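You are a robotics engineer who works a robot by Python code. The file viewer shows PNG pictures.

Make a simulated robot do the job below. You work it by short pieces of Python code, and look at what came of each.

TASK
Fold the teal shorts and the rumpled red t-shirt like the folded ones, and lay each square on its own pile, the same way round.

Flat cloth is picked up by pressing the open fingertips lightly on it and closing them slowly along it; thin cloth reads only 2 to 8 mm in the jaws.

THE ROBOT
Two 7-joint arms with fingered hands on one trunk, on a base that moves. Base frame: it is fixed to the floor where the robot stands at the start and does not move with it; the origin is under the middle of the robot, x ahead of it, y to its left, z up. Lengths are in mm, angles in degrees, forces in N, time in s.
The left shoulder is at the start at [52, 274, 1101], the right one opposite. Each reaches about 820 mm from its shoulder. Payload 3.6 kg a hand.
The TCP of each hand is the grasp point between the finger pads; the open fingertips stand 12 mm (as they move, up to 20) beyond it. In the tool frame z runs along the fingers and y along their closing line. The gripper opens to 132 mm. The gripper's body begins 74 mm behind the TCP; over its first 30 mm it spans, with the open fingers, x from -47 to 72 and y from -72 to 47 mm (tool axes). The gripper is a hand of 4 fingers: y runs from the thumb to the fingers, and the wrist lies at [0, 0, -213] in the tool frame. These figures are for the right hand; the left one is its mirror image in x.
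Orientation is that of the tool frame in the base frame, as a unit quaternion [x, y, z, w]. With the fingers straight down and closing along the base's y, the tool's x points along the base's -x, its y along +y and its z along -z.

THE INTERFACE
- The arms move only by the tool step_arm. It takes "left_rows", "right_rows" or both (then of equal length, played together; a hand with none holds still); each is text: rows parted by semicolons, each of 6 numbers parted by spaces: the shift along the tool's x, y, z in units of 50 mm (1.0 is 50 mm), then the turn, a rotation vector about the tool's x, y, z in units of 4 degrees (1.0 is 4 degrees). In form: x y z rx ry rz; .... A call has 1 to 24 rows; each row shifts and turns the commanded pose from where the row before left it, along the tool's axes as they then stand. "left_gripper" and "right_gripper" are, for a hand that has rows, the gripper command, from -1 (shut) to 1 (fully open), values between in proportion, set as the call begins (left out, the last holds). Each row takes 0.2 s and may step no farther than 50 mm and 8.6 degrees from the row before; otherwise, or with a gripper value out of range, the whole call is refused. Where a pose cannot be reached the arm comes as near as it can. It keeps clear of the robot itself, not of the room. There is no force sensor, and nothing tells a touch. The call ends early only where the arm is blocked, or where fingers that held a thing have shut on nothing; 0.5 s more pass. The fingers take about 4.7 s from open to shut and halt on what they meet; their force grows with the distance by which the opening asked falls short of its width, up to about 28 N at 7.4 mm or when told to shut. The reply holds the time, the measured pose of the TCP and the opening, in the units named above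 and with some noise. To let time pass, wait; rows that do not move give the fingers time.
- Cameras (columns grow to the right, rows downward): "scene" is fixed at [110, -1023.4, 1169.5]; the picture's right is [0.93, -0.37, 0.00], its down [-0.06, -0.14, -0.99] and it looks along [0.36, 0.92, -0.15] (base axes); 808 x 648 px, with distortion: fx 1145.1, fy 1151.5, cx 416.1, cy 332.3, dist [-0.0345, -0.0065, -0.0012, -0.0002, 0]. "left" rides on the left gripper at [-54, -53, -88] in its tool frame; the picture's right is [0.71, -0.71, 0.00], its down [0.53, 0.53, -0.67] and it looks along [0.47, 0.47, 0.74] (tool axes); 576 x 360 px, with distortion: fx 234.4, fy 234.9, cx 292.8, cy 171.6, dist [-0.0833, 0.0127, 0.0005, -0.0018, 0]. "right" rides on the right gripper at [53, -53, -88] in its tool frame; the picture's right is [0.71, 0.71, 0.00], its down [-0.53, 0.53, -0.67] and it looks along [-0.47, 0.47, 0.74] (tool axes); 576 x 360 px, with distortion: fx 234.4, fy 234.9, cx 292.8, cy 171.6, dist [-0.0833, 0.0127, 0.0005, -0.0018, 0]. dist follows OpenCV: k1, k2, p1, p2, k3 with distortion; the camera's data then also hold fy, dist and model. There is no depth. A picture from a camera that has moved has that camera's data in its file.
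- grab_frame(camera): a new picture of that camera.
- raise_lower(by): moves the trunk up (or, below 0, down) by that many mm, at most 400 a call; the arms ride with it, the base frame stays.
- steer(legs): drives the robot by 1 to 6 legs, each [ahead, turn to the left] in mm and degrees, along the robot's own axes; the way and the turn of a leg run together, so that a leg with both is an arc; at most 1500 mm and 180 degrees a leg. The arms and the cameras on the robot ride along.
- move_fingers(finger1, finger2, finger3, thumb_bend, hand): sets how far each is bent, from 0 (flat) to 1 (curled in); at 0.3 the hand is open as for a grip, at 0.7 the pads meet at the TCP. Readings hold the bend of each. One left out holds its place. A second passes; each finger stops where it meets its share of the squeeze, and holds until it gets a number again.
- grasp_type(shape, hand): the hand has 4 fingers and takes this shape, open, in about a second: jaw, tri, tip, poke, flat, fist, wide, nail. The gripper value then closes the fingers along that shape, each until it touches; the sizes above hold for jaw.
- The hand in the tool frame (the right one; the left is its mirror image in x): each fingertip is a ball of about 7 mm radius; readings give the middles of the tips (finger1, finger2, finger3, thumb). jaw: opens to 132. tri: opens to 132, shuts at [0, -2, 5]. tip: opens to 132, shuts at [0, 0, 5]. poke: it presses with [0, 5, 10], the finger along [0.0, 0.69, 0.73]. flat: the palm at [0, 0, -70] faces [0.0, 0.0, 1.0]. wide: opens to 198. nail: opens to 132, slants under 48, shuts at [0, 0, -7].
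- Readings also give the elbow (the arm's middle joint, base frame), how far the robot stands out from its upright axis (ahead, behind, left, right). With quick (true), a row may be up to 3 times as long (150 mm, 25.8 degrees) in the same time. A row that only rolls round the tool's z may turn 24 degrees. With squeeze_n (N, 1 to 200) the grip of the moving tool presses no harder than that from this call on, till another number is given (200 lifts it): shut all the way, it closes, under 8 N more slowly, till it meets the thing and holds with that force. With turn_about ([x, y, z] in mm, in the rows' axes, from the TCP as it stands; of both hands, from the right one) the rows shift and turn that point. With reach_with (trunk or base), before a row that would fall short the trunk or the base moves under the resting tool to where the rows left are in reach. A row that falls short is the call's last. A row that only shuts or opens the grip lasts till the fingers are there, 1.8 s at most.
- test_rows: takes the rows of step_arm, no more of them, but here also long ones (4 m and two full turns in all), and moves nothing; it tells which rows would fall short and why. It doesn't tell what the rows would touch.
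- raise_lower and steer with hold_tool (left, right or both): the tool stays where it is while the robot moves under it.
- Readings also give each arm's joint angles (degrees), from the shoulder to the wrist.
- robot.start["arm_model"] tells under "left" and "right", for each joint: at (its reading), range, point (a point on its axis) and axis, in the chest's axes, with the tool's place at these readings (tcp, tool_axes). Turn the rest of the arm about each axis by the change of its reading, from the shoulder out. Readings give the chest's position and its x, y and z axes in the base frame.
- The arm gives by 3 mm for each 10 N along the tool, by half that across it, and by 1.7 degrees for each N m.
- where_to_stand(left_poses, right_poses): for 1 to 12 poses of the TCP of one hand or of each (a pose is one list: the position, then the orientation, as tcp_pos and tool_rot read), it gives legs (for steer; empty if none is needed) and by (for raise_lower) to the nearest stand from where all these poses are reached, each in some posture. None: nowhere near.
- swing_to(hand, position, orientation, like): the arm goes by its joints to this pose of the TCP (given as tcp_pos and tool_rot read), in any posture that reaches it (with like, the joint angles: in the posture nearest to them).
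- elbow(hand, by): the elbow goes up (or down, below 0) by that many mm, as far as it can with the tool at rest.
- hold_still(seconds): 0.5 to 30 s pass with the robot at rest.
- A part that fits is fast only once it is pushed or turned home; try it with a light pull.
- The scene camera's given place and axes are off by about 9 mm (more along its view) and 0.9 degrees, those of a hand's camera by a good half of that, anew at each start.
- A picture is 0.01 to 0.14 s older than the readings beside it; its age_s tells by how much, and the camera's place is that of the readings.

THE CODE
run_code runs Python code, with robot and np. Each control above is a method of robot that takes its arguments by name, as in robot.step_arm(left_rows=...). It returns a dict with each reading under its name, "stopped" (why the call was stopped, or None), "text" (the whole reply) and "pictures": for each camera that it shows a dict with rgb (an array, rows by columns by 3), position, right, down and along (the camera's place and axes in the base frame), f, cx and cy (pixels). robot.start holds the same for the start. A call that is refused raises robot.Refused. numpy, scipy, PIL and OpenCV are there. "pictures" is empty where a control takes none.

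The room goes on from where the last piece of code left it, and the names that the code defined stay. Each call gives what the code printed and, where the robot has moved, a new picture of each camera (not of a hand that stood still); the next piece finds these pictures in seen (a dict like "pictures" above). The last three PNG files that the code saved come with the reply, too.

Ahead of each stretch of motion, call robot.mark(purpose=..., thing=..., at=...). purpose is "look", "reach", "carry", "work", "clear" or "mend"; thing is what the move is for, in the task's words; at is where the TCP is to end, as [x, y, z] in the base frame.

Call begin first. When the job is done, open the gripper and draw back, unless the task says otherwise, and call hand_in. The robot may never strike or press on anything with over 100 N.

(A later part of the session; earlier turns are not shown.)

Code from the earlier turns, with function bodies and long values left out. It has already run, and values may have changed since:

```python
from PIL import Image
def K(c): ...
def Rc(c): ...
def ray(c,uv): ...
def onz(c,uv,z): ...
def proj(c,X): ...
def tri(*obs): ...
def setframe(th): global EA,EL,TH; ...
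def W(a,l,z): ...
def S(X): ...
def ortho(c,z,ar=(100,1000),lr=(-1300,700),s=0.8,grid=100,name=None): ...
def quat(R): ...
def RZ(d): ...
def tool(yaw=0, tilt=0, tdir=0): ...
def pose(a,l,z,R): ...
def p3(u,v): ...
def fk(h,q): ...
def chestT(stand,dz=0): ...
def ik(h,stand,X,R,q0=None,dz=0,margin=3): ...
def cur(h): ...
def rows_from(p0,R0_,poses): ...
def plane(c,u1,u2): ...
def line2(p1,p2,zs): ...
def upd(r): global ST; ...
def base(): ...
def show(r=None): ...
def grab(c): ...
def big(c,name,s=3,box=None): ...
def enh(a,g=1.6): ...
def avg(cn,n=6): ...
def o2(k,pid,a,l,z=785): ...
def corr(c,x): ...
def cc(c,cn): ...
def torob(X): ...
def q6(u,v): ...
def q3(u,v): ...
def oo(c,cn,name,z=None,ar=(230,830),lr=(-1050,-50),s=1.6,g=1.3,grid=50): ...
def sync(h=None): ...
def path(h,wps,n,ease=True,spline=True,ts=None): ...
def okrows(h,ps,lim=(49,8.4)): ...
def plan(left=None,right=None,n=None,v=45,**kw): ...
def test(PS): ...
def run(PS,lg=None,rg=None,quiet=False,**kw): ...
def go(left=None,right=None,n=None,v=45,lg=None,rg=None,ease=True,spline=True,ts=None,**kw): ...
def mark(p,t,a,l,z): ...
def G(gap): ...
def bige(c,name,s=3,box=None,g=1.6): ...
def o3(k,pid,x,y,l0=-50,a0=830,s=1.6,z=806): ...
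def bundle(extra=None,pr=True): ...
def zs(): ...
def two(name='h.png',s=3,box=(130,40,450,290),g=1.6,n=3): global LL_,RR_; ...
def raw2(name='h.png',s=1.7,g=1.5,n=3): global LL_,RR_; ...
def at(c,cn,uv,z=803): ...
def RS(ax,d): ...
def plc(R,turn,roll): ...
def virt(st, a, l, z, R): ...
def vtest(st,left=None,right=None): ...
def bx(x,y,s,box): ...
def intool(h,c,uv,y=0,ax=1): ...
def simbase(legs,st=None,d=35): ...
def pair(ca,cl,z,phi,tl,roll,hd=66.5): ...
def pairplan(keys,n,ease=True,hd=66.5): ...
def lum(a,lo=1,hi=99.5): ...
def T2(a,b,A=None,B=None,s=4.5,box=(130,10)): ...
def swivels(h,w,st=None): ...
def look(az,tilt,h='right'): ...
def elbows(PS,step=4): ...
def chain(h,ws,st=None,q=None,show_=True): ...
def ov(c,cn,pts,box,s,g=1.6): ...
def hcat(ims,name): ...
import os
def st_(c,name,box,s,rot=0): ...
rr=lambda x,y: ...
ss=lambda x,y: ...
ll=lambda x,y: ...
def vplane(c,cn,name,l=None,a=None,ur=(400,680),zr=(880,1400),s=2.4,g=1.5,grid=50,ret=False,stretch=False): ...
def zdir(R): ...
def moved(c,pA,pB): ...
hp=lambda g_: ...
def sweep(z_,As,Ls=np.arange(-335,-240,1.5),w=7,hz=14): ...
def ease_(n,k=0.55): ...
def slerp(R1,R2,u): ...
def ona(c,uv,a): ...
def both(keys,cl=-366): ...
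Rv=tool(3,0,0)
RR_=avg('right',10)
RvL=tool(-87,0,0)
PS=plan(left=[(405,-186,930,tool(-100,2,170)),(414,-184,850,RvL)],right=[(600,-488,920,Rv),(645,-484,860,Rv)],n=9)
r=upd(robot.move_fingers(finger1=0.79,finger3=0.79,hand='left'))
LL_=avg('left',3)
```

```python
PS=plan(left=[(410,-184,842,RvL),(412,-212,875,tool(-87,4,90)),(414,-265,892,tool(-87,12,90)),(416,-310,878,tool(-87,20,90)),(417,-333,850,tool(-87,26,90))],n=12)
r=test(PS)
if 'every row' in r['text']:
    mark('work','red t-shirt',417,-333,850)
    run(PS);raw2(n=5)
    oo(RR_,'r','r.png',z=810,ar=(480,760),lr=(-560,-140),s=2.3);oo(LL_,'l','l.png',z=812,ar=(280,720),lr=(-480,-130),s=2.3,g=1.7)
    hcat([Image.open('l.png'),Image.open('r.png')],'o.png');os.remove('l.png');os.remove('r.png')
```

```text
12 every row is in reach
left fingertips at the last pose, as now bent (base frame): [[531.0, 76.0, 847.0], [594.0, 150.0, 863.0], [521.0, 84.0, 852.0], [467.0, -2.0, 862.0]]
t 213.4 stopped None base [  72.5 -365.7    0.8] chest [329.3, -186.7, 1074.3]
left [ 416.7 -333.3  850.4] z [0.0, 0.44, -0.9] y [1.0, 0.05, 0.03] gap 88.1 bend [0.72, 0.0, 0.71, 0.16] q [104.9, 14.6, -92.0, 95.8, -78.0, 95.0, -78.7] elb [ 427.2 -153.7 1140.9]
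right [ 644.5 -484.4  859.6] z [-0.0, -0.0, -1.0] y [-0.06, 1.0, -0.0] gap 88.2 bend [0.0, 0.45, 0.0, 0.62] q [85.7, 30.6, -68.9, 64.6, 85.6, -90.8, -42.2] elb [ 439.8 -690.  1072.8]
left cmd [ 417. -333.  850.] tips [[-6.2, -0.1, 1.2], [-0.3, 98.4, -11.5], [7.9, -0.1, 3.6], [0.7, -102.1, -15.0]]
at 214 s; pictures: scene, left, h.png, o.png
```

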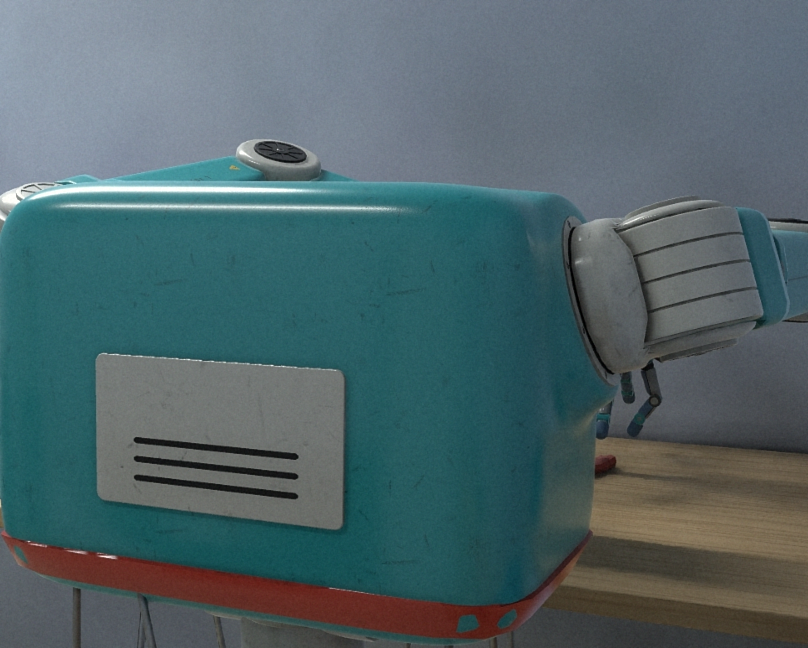

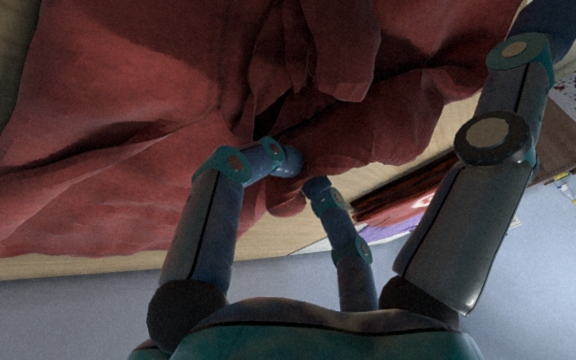

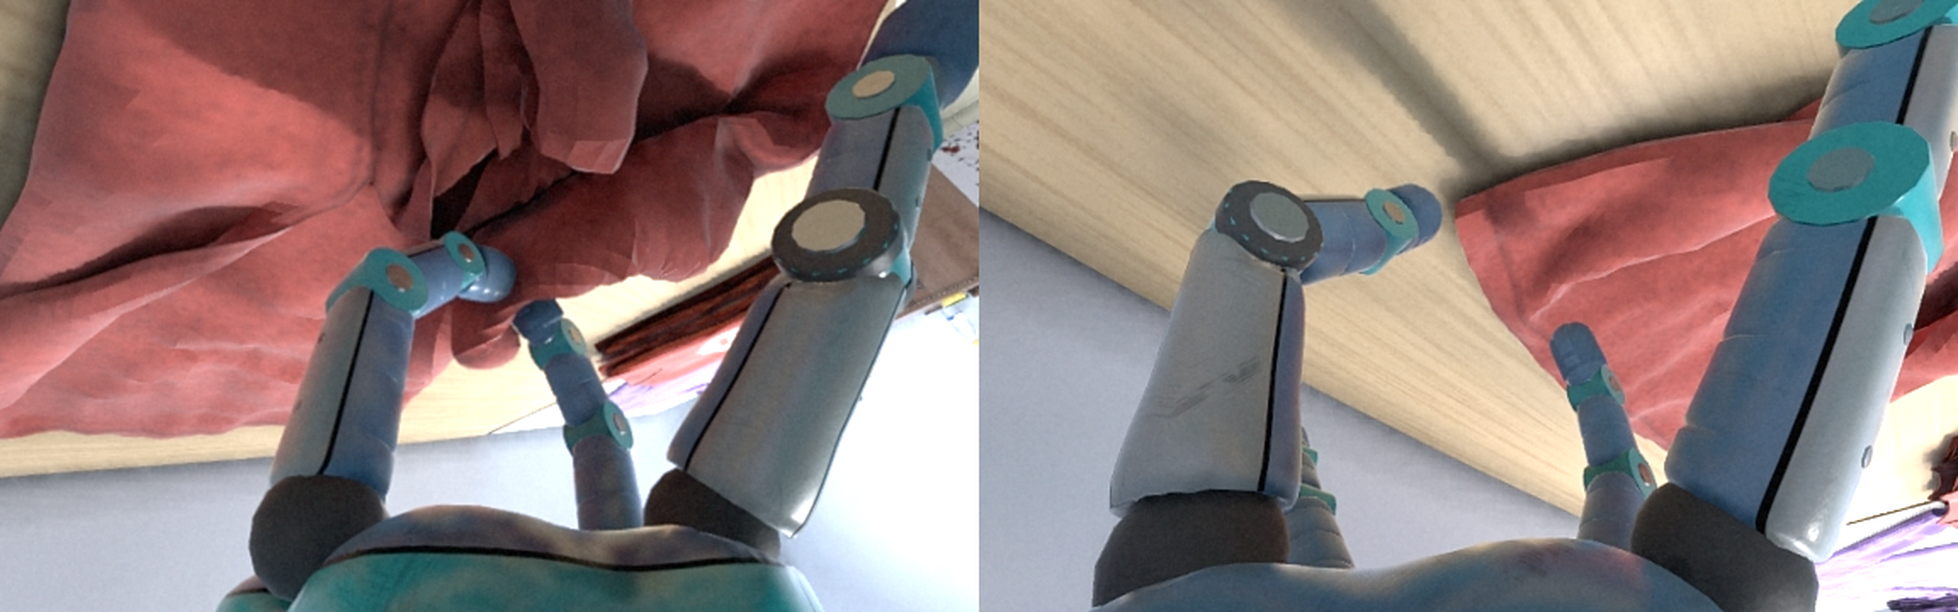

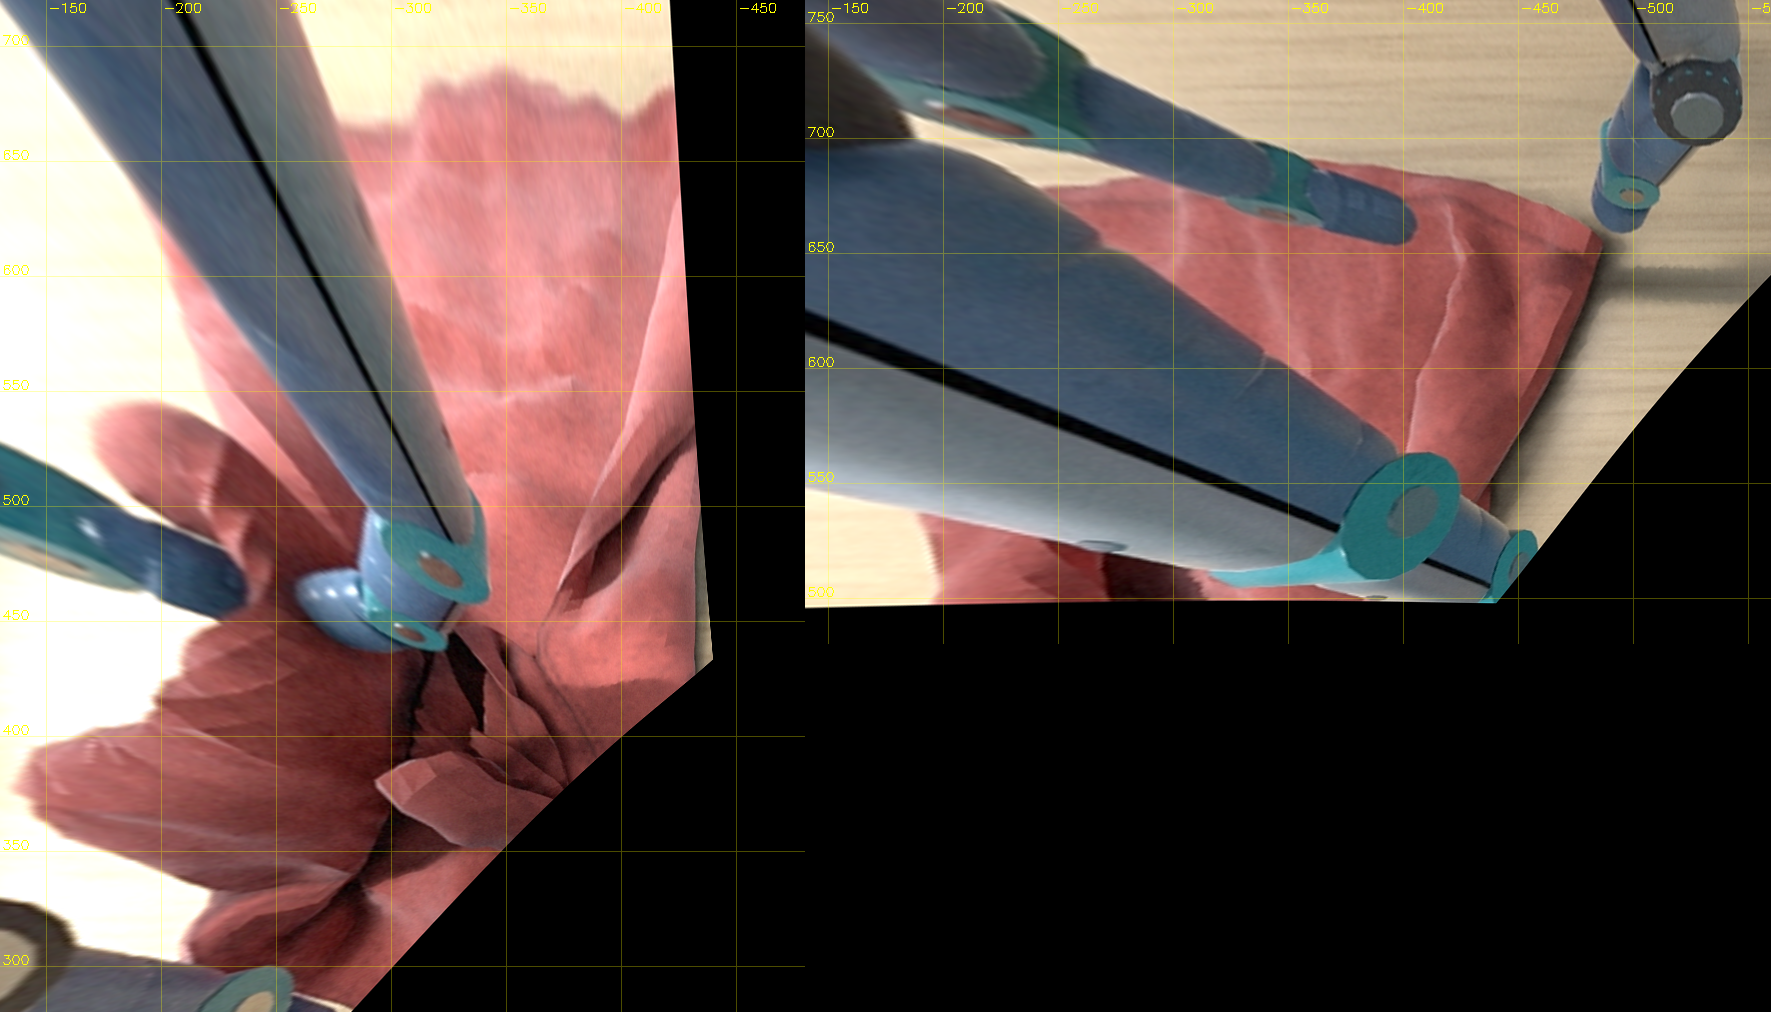

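```python
go(left=[(417,-349,838,tool(-87,26,90))],n=3,quiet=True)
upd(robot.move_fingers(finger1=0.5,finger3=0.6,hand='left'))
mark('reach','red t-shirt',650,-190,812)
PS=plan(left=[(417,-372,850,tool(-87,22,90)),(412,-365,900,tool(-92,14,90)),(390,-300,990,tool(-118,8,150)),(385,-270,1010,tool(-132,8,175))],n=12,ts=[.22,.45,.85,1])
r=test(PS)
if 'every row' in r['text']:
    run(PS);raw2(n=5)
    oo(LL_,'l','l.png',z=815,ar=(260,720),lr=(-520,-130),s=2.3,g=1.5)
```

```text
12 every row is in reach
left fingertips at the last pose, as now bent (base frame): [[462.0, 60.0, 1009.0], [557.0, 108.0, 1011.0], [456.0, 121.0, 1003.0], [359.0, 92.0, 1036.0]]
t 219.2 stopped None base [  72.5 -365.7    0.8] chest [329.1, -186.6, 1073.7]
left [ 385.2 -268.7 1010.6] z [-0.14, 0.01, -0.99] y [0.73, -0.68, -0.1] gap 96.0 bend [0.5, 0.0, 0.6, 0.17] q [101.2, 46.8, -63.1, 117.3, -62.1, 96.1, -127.8] elb [ 404.8   16.3 1182. ]
right [ 644.4 -484.1  859.6] z [-0.0, -0.0, -1.0] y [-0.06, 1.0, -0.0] gap 88.2 bend [0.0, 0.45, 0.0, 0.62] q [85.7, 30.7, -68.9, 64.6, 85.7, -90.8, -42.2] elb [ 439.8 -690.  1072.8]
left cmd [ 385. -270. 1010.] tips [[-39.6, 0.3, 4.5], [-0.3, 98.4, -11.5], [23.6, 0.3, 4.7], [0.7, -102.1, -15.0]]
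at 219 s; pictures: scene, left, h.png, l.png
```

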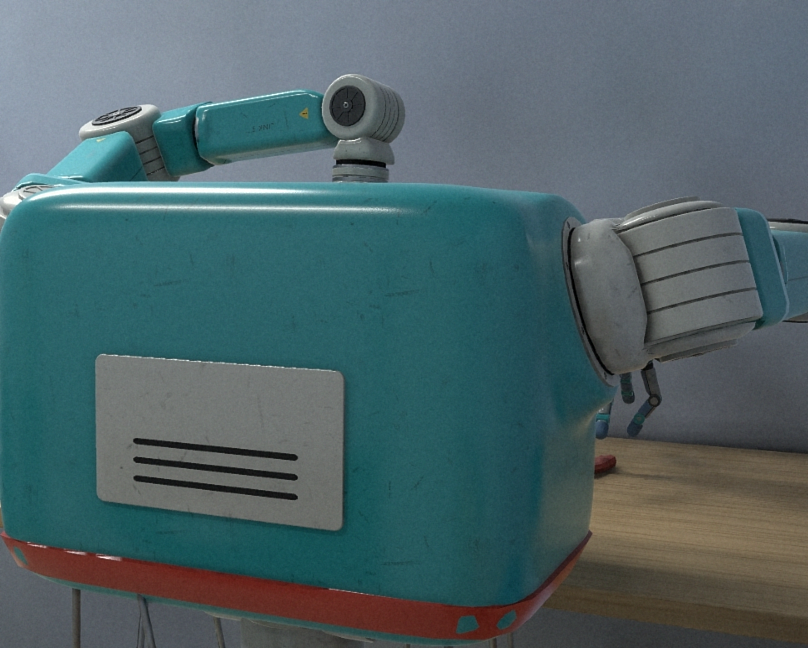

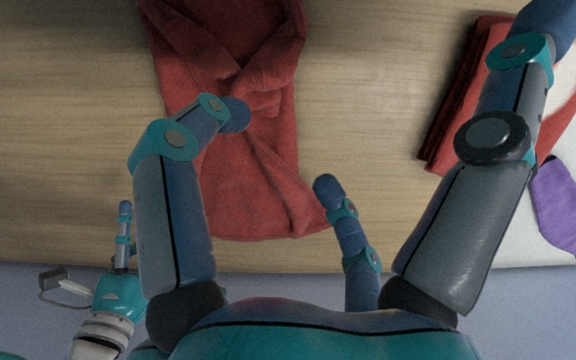

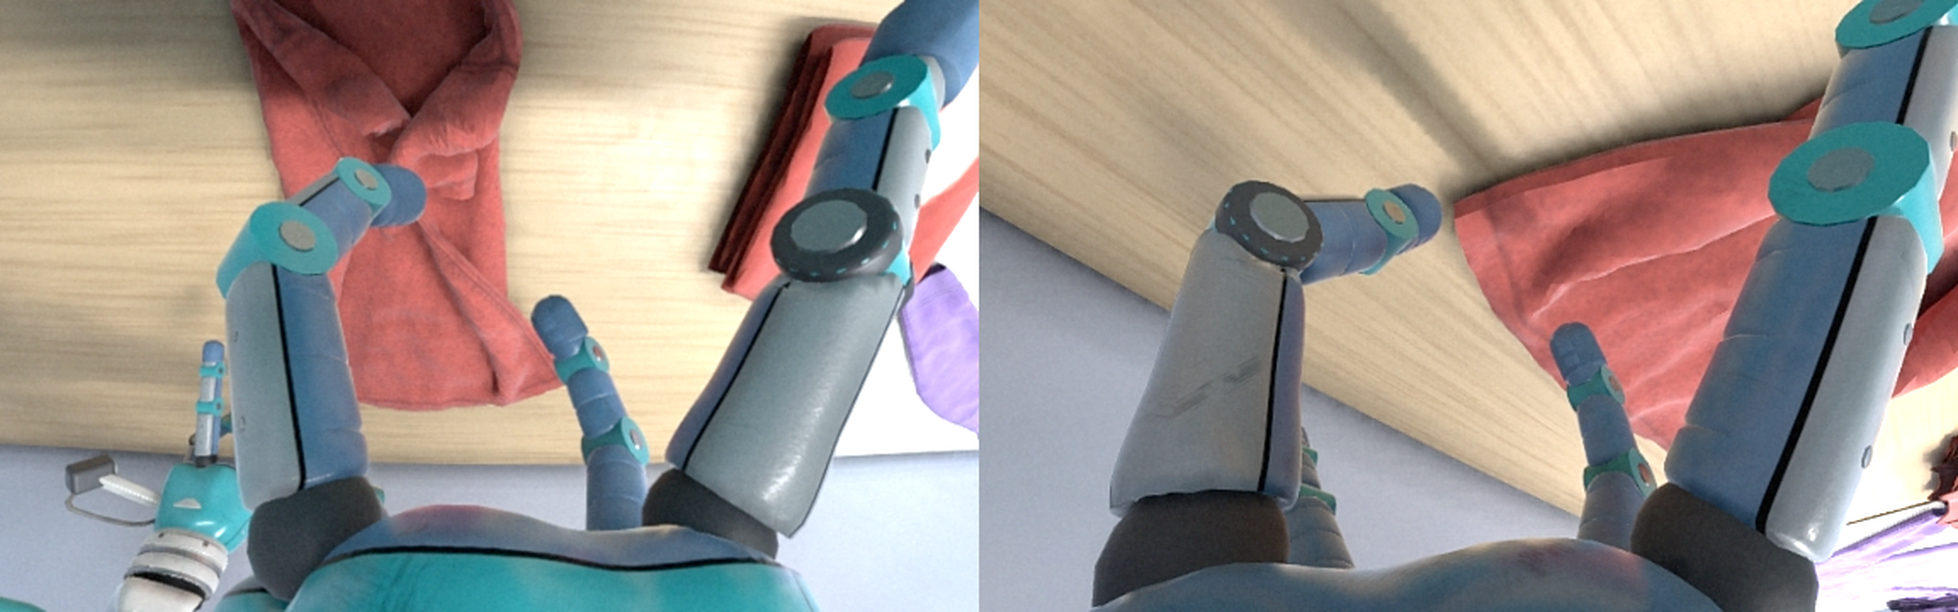

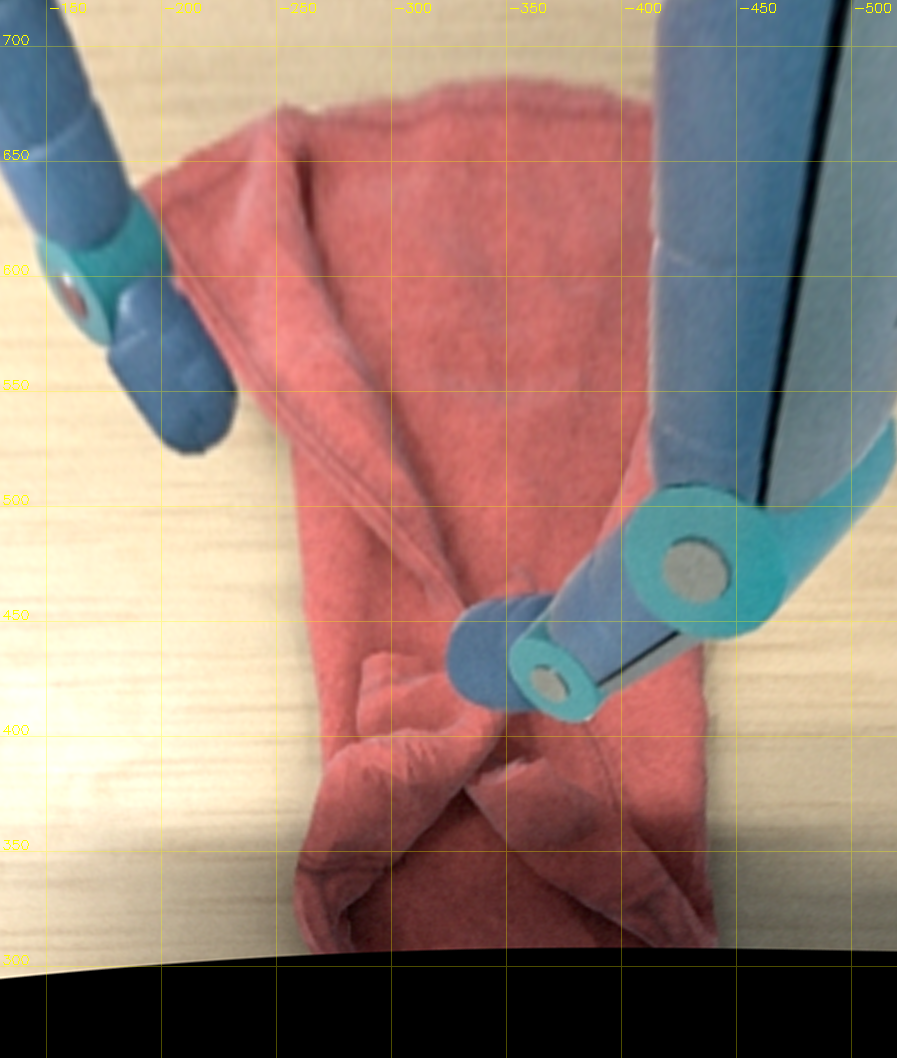

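```python
Rh=tool(-22,0,0)
mark('reach','red t-shirt',643,-463,812)
upd(robot.move_fingers(finger2=0.62,thumb_bend=0.52,hand='right'))
go(right=[(643,-465,832,Rh),(643,-464,812,Rh)],n=6)
RR_=avg('right',3);bige(RR_,'r.png',2.4,None,1.7)
chain('right',[(648,-452,845,tool(-18,2,0)),(655,-420,862,tool(-10,5,-10)),(659,-372,828,tool(3,10,-40)),(659,-340,826,tool(3,10,-20))])
```

```text
t 222.0 stopped None base [  72.5 -365.7    0.8] chest [328.8, -186.9, 1073.9]
left [ 385.  -269.  1010.3] z [-0.14, 0.01, -0.99] y [0.73, -0.67, -0.11] gap 96.0 bend [0.5, 0.0, 0.6, 0.17] q [101.2, 46.7, -63.2, 117.2, -62.2, 96.1, -127.6] elb [ 405.4   15.6 1181.9]
right [ 643.4 -462.   815.5] z [0.01, 0.01, -1.0] y [0.37, 0.93, 0.01] gap 92.5 bend [0.0, 0.63, 0.0, 0.52] q [82.3, 25.6, -69.1, 61.1, 81.7, -87.3, -16.8] elb [ 438.4 -669.3 1046. ]
right cmd [ 643. -464.  812.] tips [[100.2, -0.4, -12.8], [0.1, 18.3, 4.4], [-98.2, 0.6, -10.8], [-0.2, -35.9, 4.8]]
   r [ 648 -452  845] err 0 [ 85.  26. -69.  62.  82. -89. -19.] elb [ 444. -664. 1061.] wr [ 641. -452. 1058.]
   r [ 655 -420  862] err 0 [ 89.  22. -69.  58.  81. -89. -26.] elb [ 445. -634. 1073.] wr [ 637. -417. 1074.]
   r [ 659 -372  828] err 0 [ 91.   8. -74.  42.  77. -86. -40.] elb [ 433. -559. 1062.] wr [ 631. -348. 1038.]
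   r [ 659 -340  826] err 0 [ 92.   4. -74.  38.  77. -83. -40.] elb [ 427. -537. 1060.] wr [ 624. -327. 1036.]
at 222 s; pictures: scene, right, r.png
```

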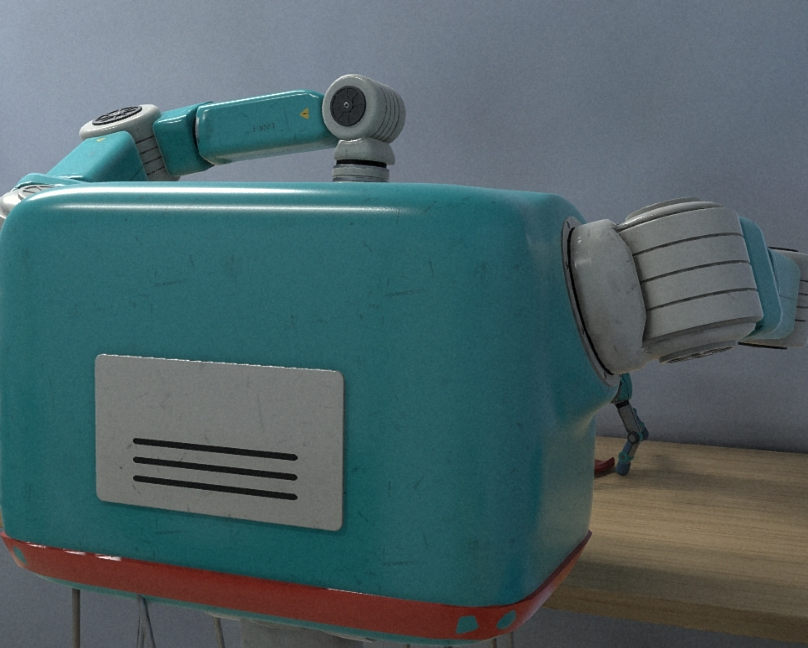

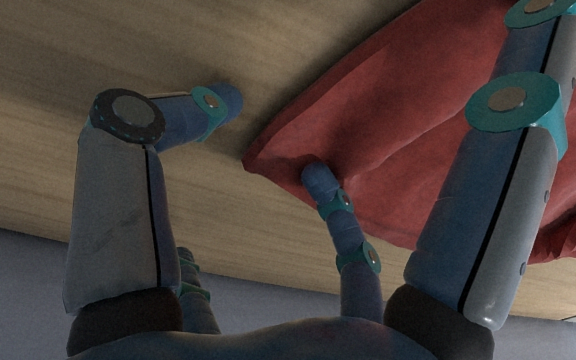

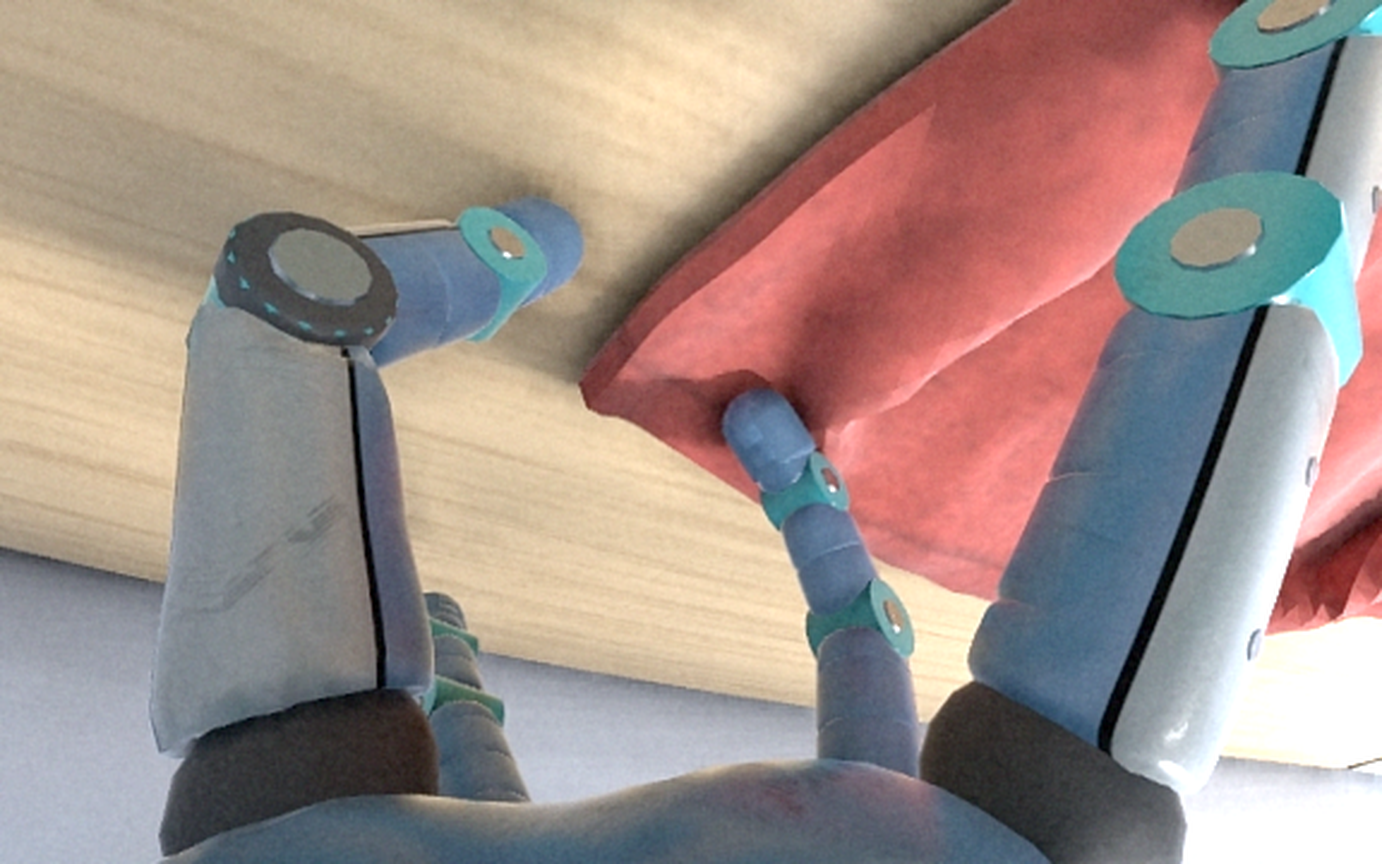

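```python
r=upd(robot.move_fingers(finger2=0.66,thumb_bend=0.63,hand='right'))
r=upd(robot.move_fingers(finger2=0.79,thumb_bend=0.79,hand='right'));print(r['right_bend'],r['right_fingertips'])
RR_=avg('right',3);bige(RR_,'r.png',2.4,None,1.7)
```

```text
[0.0, 0.75, 0.0, 0.68] [[100.2, -0.4, -12.8], [0.7, -0.2, -2.1], [-98.2, 0.6, -10.8], [-0.1, -11.0, 5.0]]
at 224 s; pictures: scene, right, r.png
```

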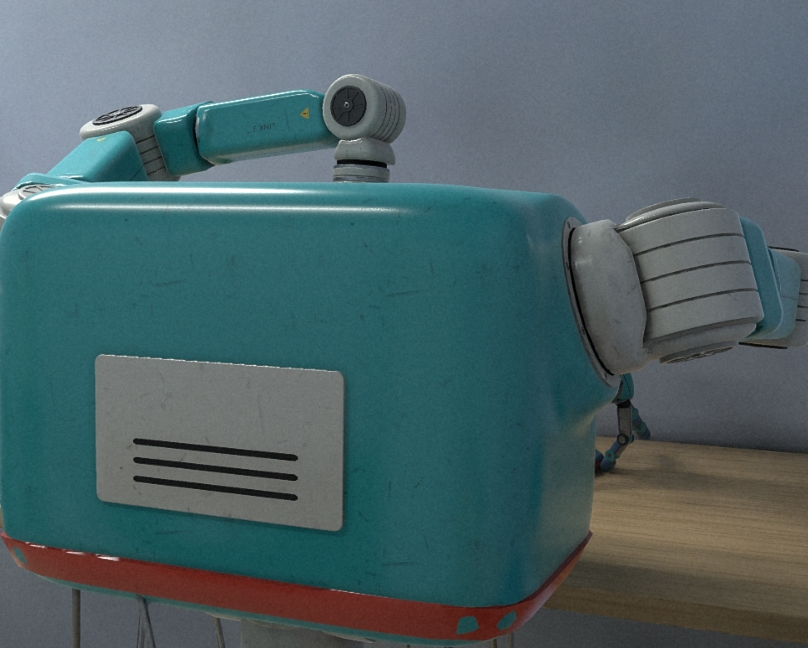

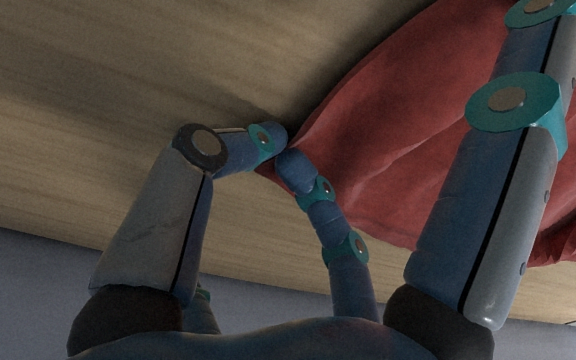

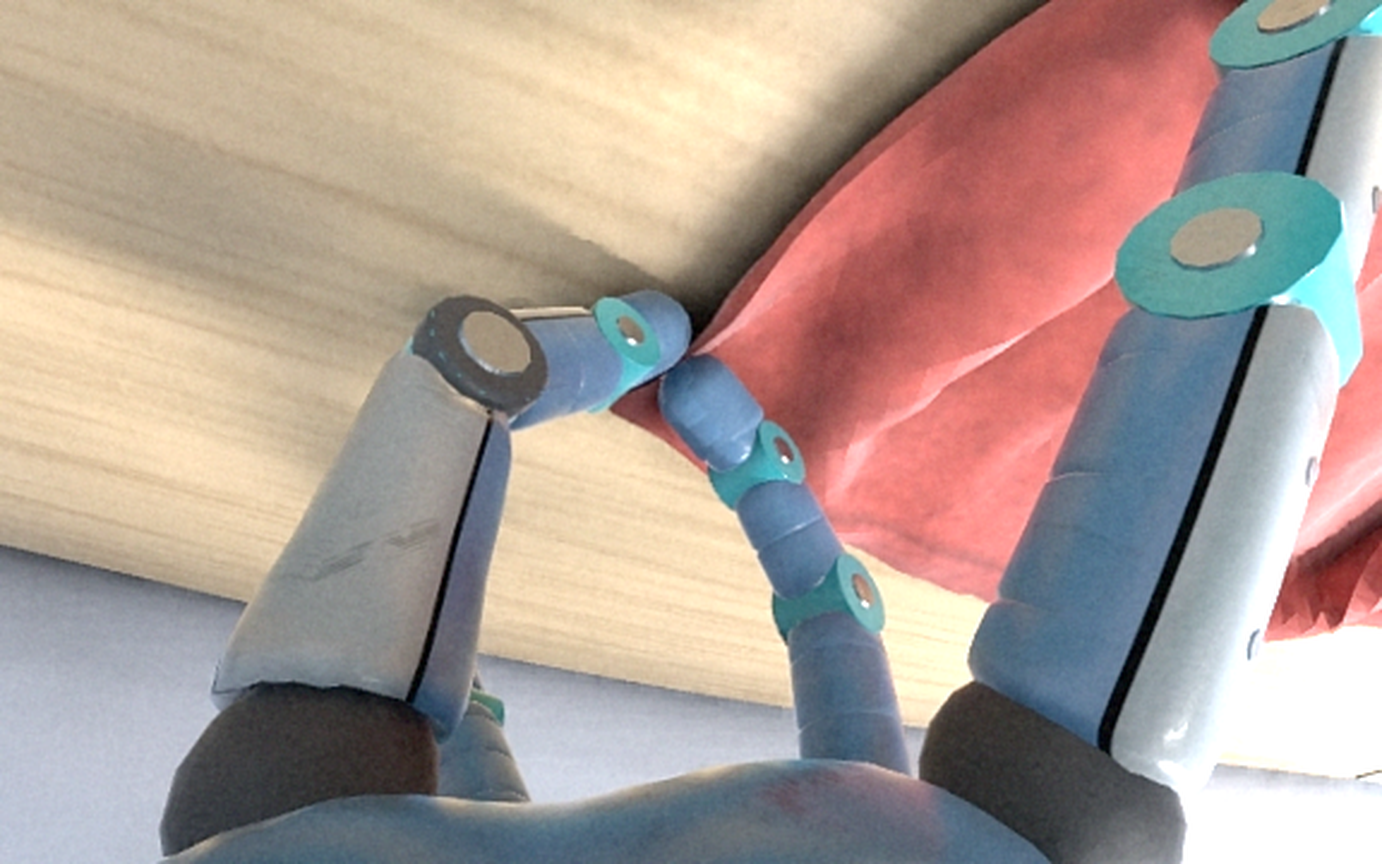

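```python
RR_=avg('right',12);bige(RR_,'r.png',9,(230,90,370,220),2.2)
SC=avg('scene',8);bige(SC,'s.png',10,(580,410,670,490),2.2)
```

```text
at 224 s; pictures: r.png, s.png
```

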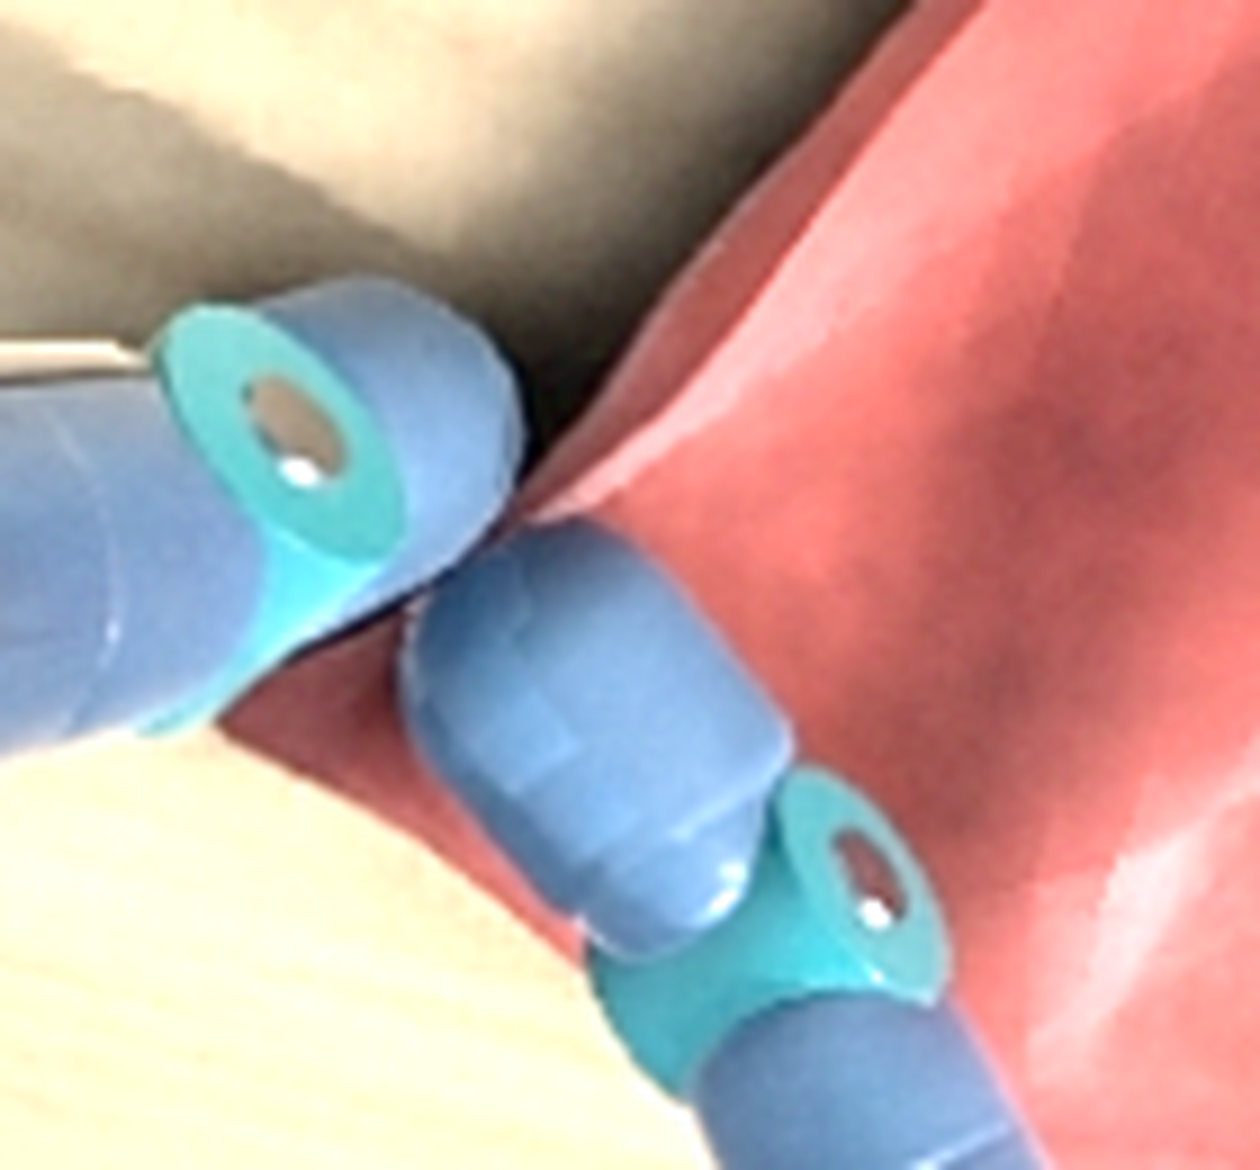

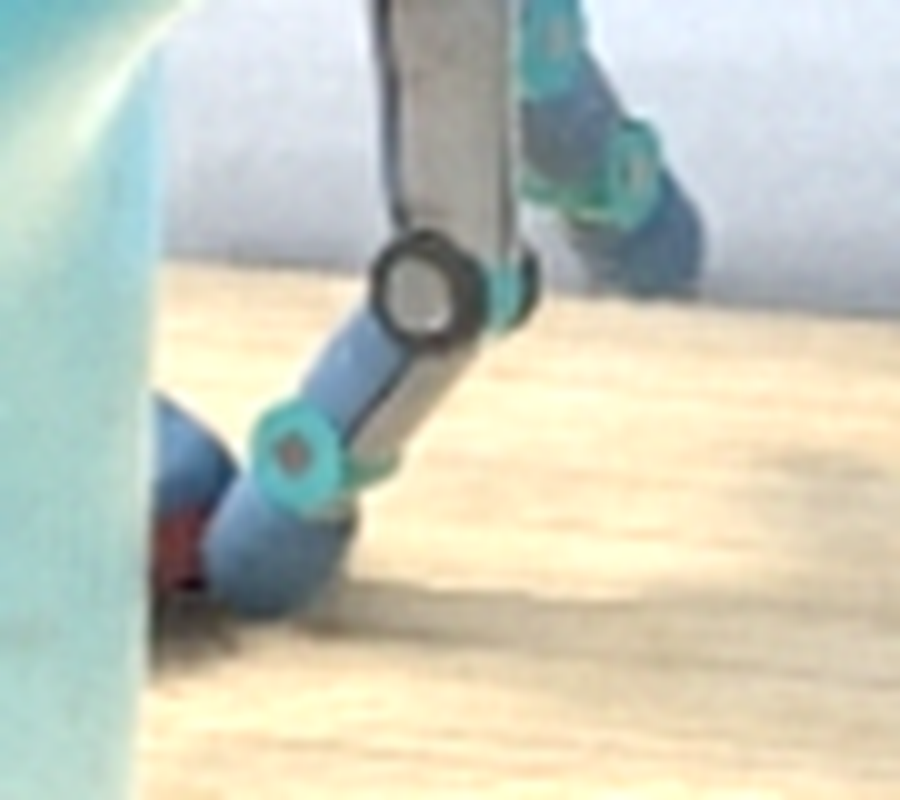

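```python
mark('mend','red t-shirt',647,-454,812)
go(right=[(646,-458,834,Rh)],n=3)
RR_=avg('right',3);bige(RR_,'r.png',2.4,None,1.7)
```

```text
t 224.8 stopped None base [  72.5 -365.7    0.8] chest [329.6, -186.5, 1073.3]
left [ 385.1 -269.3 1010.4] z [-0.14, 0.01, -0.99] y [0.73, -0.67, -0.11] gap 96.0 bend [0.5, 0.0, 0.6, 0.17] q [101.3, 46.6, -63.2, 117.2, -62.1, 96.1, -127.6] elb [ 404.8   15.  1182. ]
right [ 645.5 -457.6  833.5] z [0.0, -0.0, -1.0] y [0.37, 0.93, -0.0] gap 86.9 bend [0.0, 0.74, 0.0, 0.7] q [85.0, 25.4, -70.0, 59.9, 84.0, -88.5, -17.0] elb [ 441.4 -663.7 1059. ]
right cmd [ 646. -458.  834.] tips [[100.2, -0.4, -12.8], [-0.1, 1.6, -1.3], [-98.2, 0.6, -10.8], [0.3, -9.1, 5.9]]
at 225 s; pictures: scene, right, r.png
```

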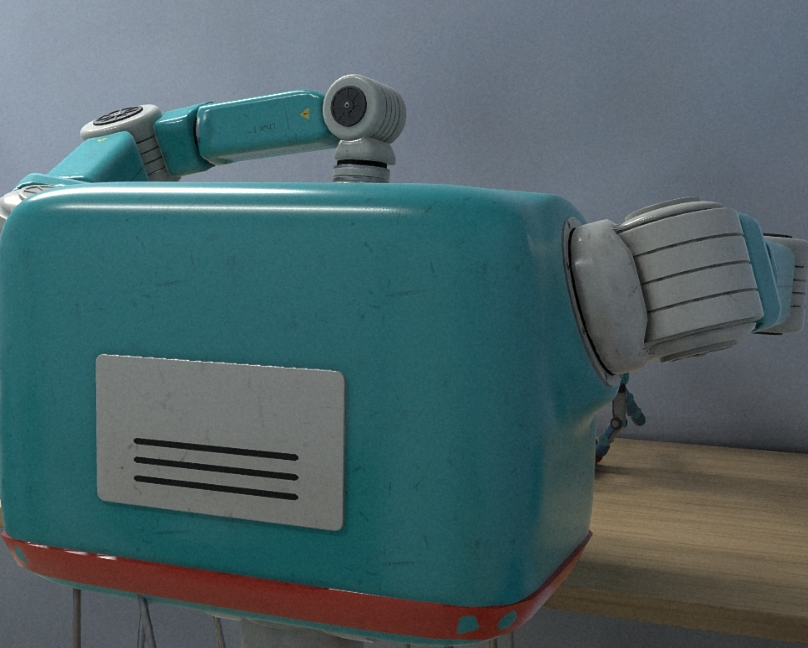

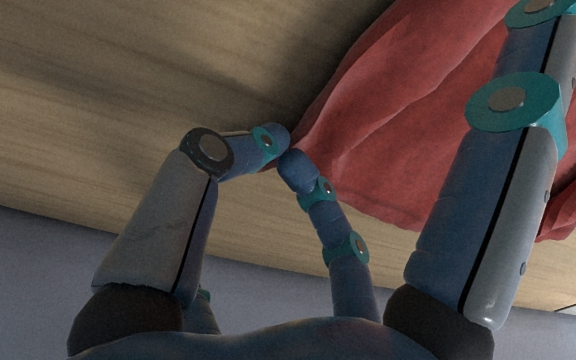

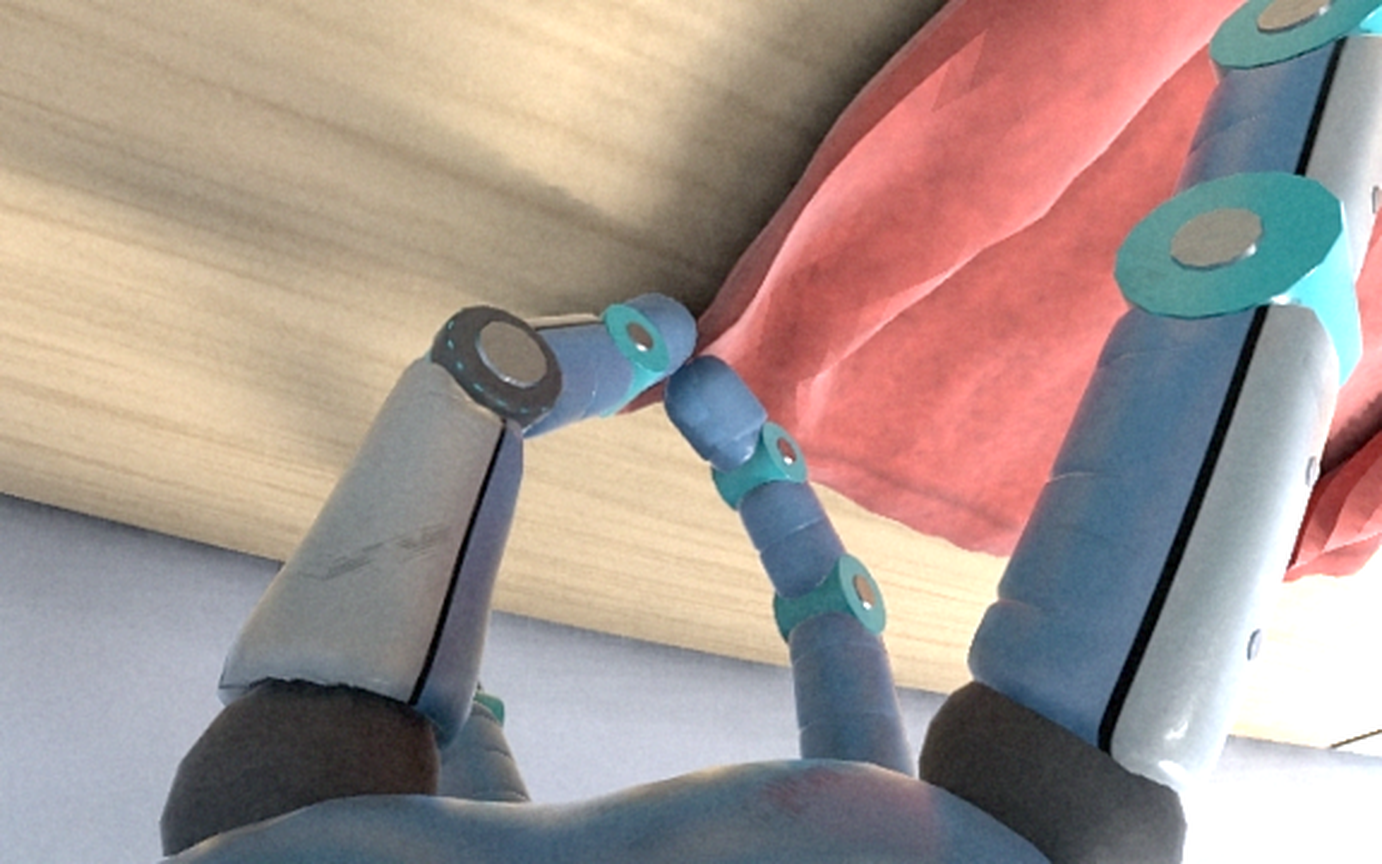

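```python
PS=plan(right=[(650,-445,860,tool(-17,2,0)),(656,-415,872,tool(-10,5,-15)),(659,-380,860,tool(-2,8,-35)),(660,-360,834,tool(3,10,-40))],n=9)
r=test(PS)
if 'every row' in r['text']:
    mark('work','red t-shirt',660,-360,834)
    run(PS);raw2(n=5)
    oo(RR_,'r','r.png',z=812,ar=(480,740),lr=(-480,-140),s=2.6,g=1.6);oo(LL_,'l','l.png',z=812,ar=(400,740),lr=(-480,-140),s=2.6,g=1.5)
    hcat([Image.open('l.png'),Image.open('r.png')],'o.png');os.remove('l.png');os.remove('r.png')
```

```text
9 every row is in reach
right fingertips at the last pose, as now bent (base frame): [[647.0, 163.0, 834.0], [711.0, 240.0, 835.0], [772.0, 314.0, 857.0], [720.0, 234.0, 829.0]]
t 227.0 stopped None base [  72.5 -365.7    0.8] chest [329.6, -186.5, 1073.3]
left [ 385.1 -269.3 1010.3] z [-0.14, 0.01, -0.99] y [0.73, -0.67, -0.11] gap 96.0 bend [0.5, 0.0, 0.6, 0.17] q [101.2, 46.6, -63.2, 117.2, -62.1, 96.1, -127.6] elb [ 404.8   15.  1182. ]
right [ 660.5 -359.6  833.1] z [0.13, -0.11, -0.99] y [-0.04, 0.99, -0.12] gap 86.9 bend [0.0, 0.74, 0.0, 0.7] q [93.1, 3.1, -73.7, 34.3, 77.5, -86.0, -42.6] elb [ 423.1 -535.1 1067. ]
right cmd [ 660. -360.  834.] tips [[100.2, -0.4, -12.8], [-0.1, 1.6, -1.3], [-98.2, 0.6, -10.8], [0.3, -9.1, 5.9]]
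at 227 s; pictures: scene, right, h.png, o.png
```

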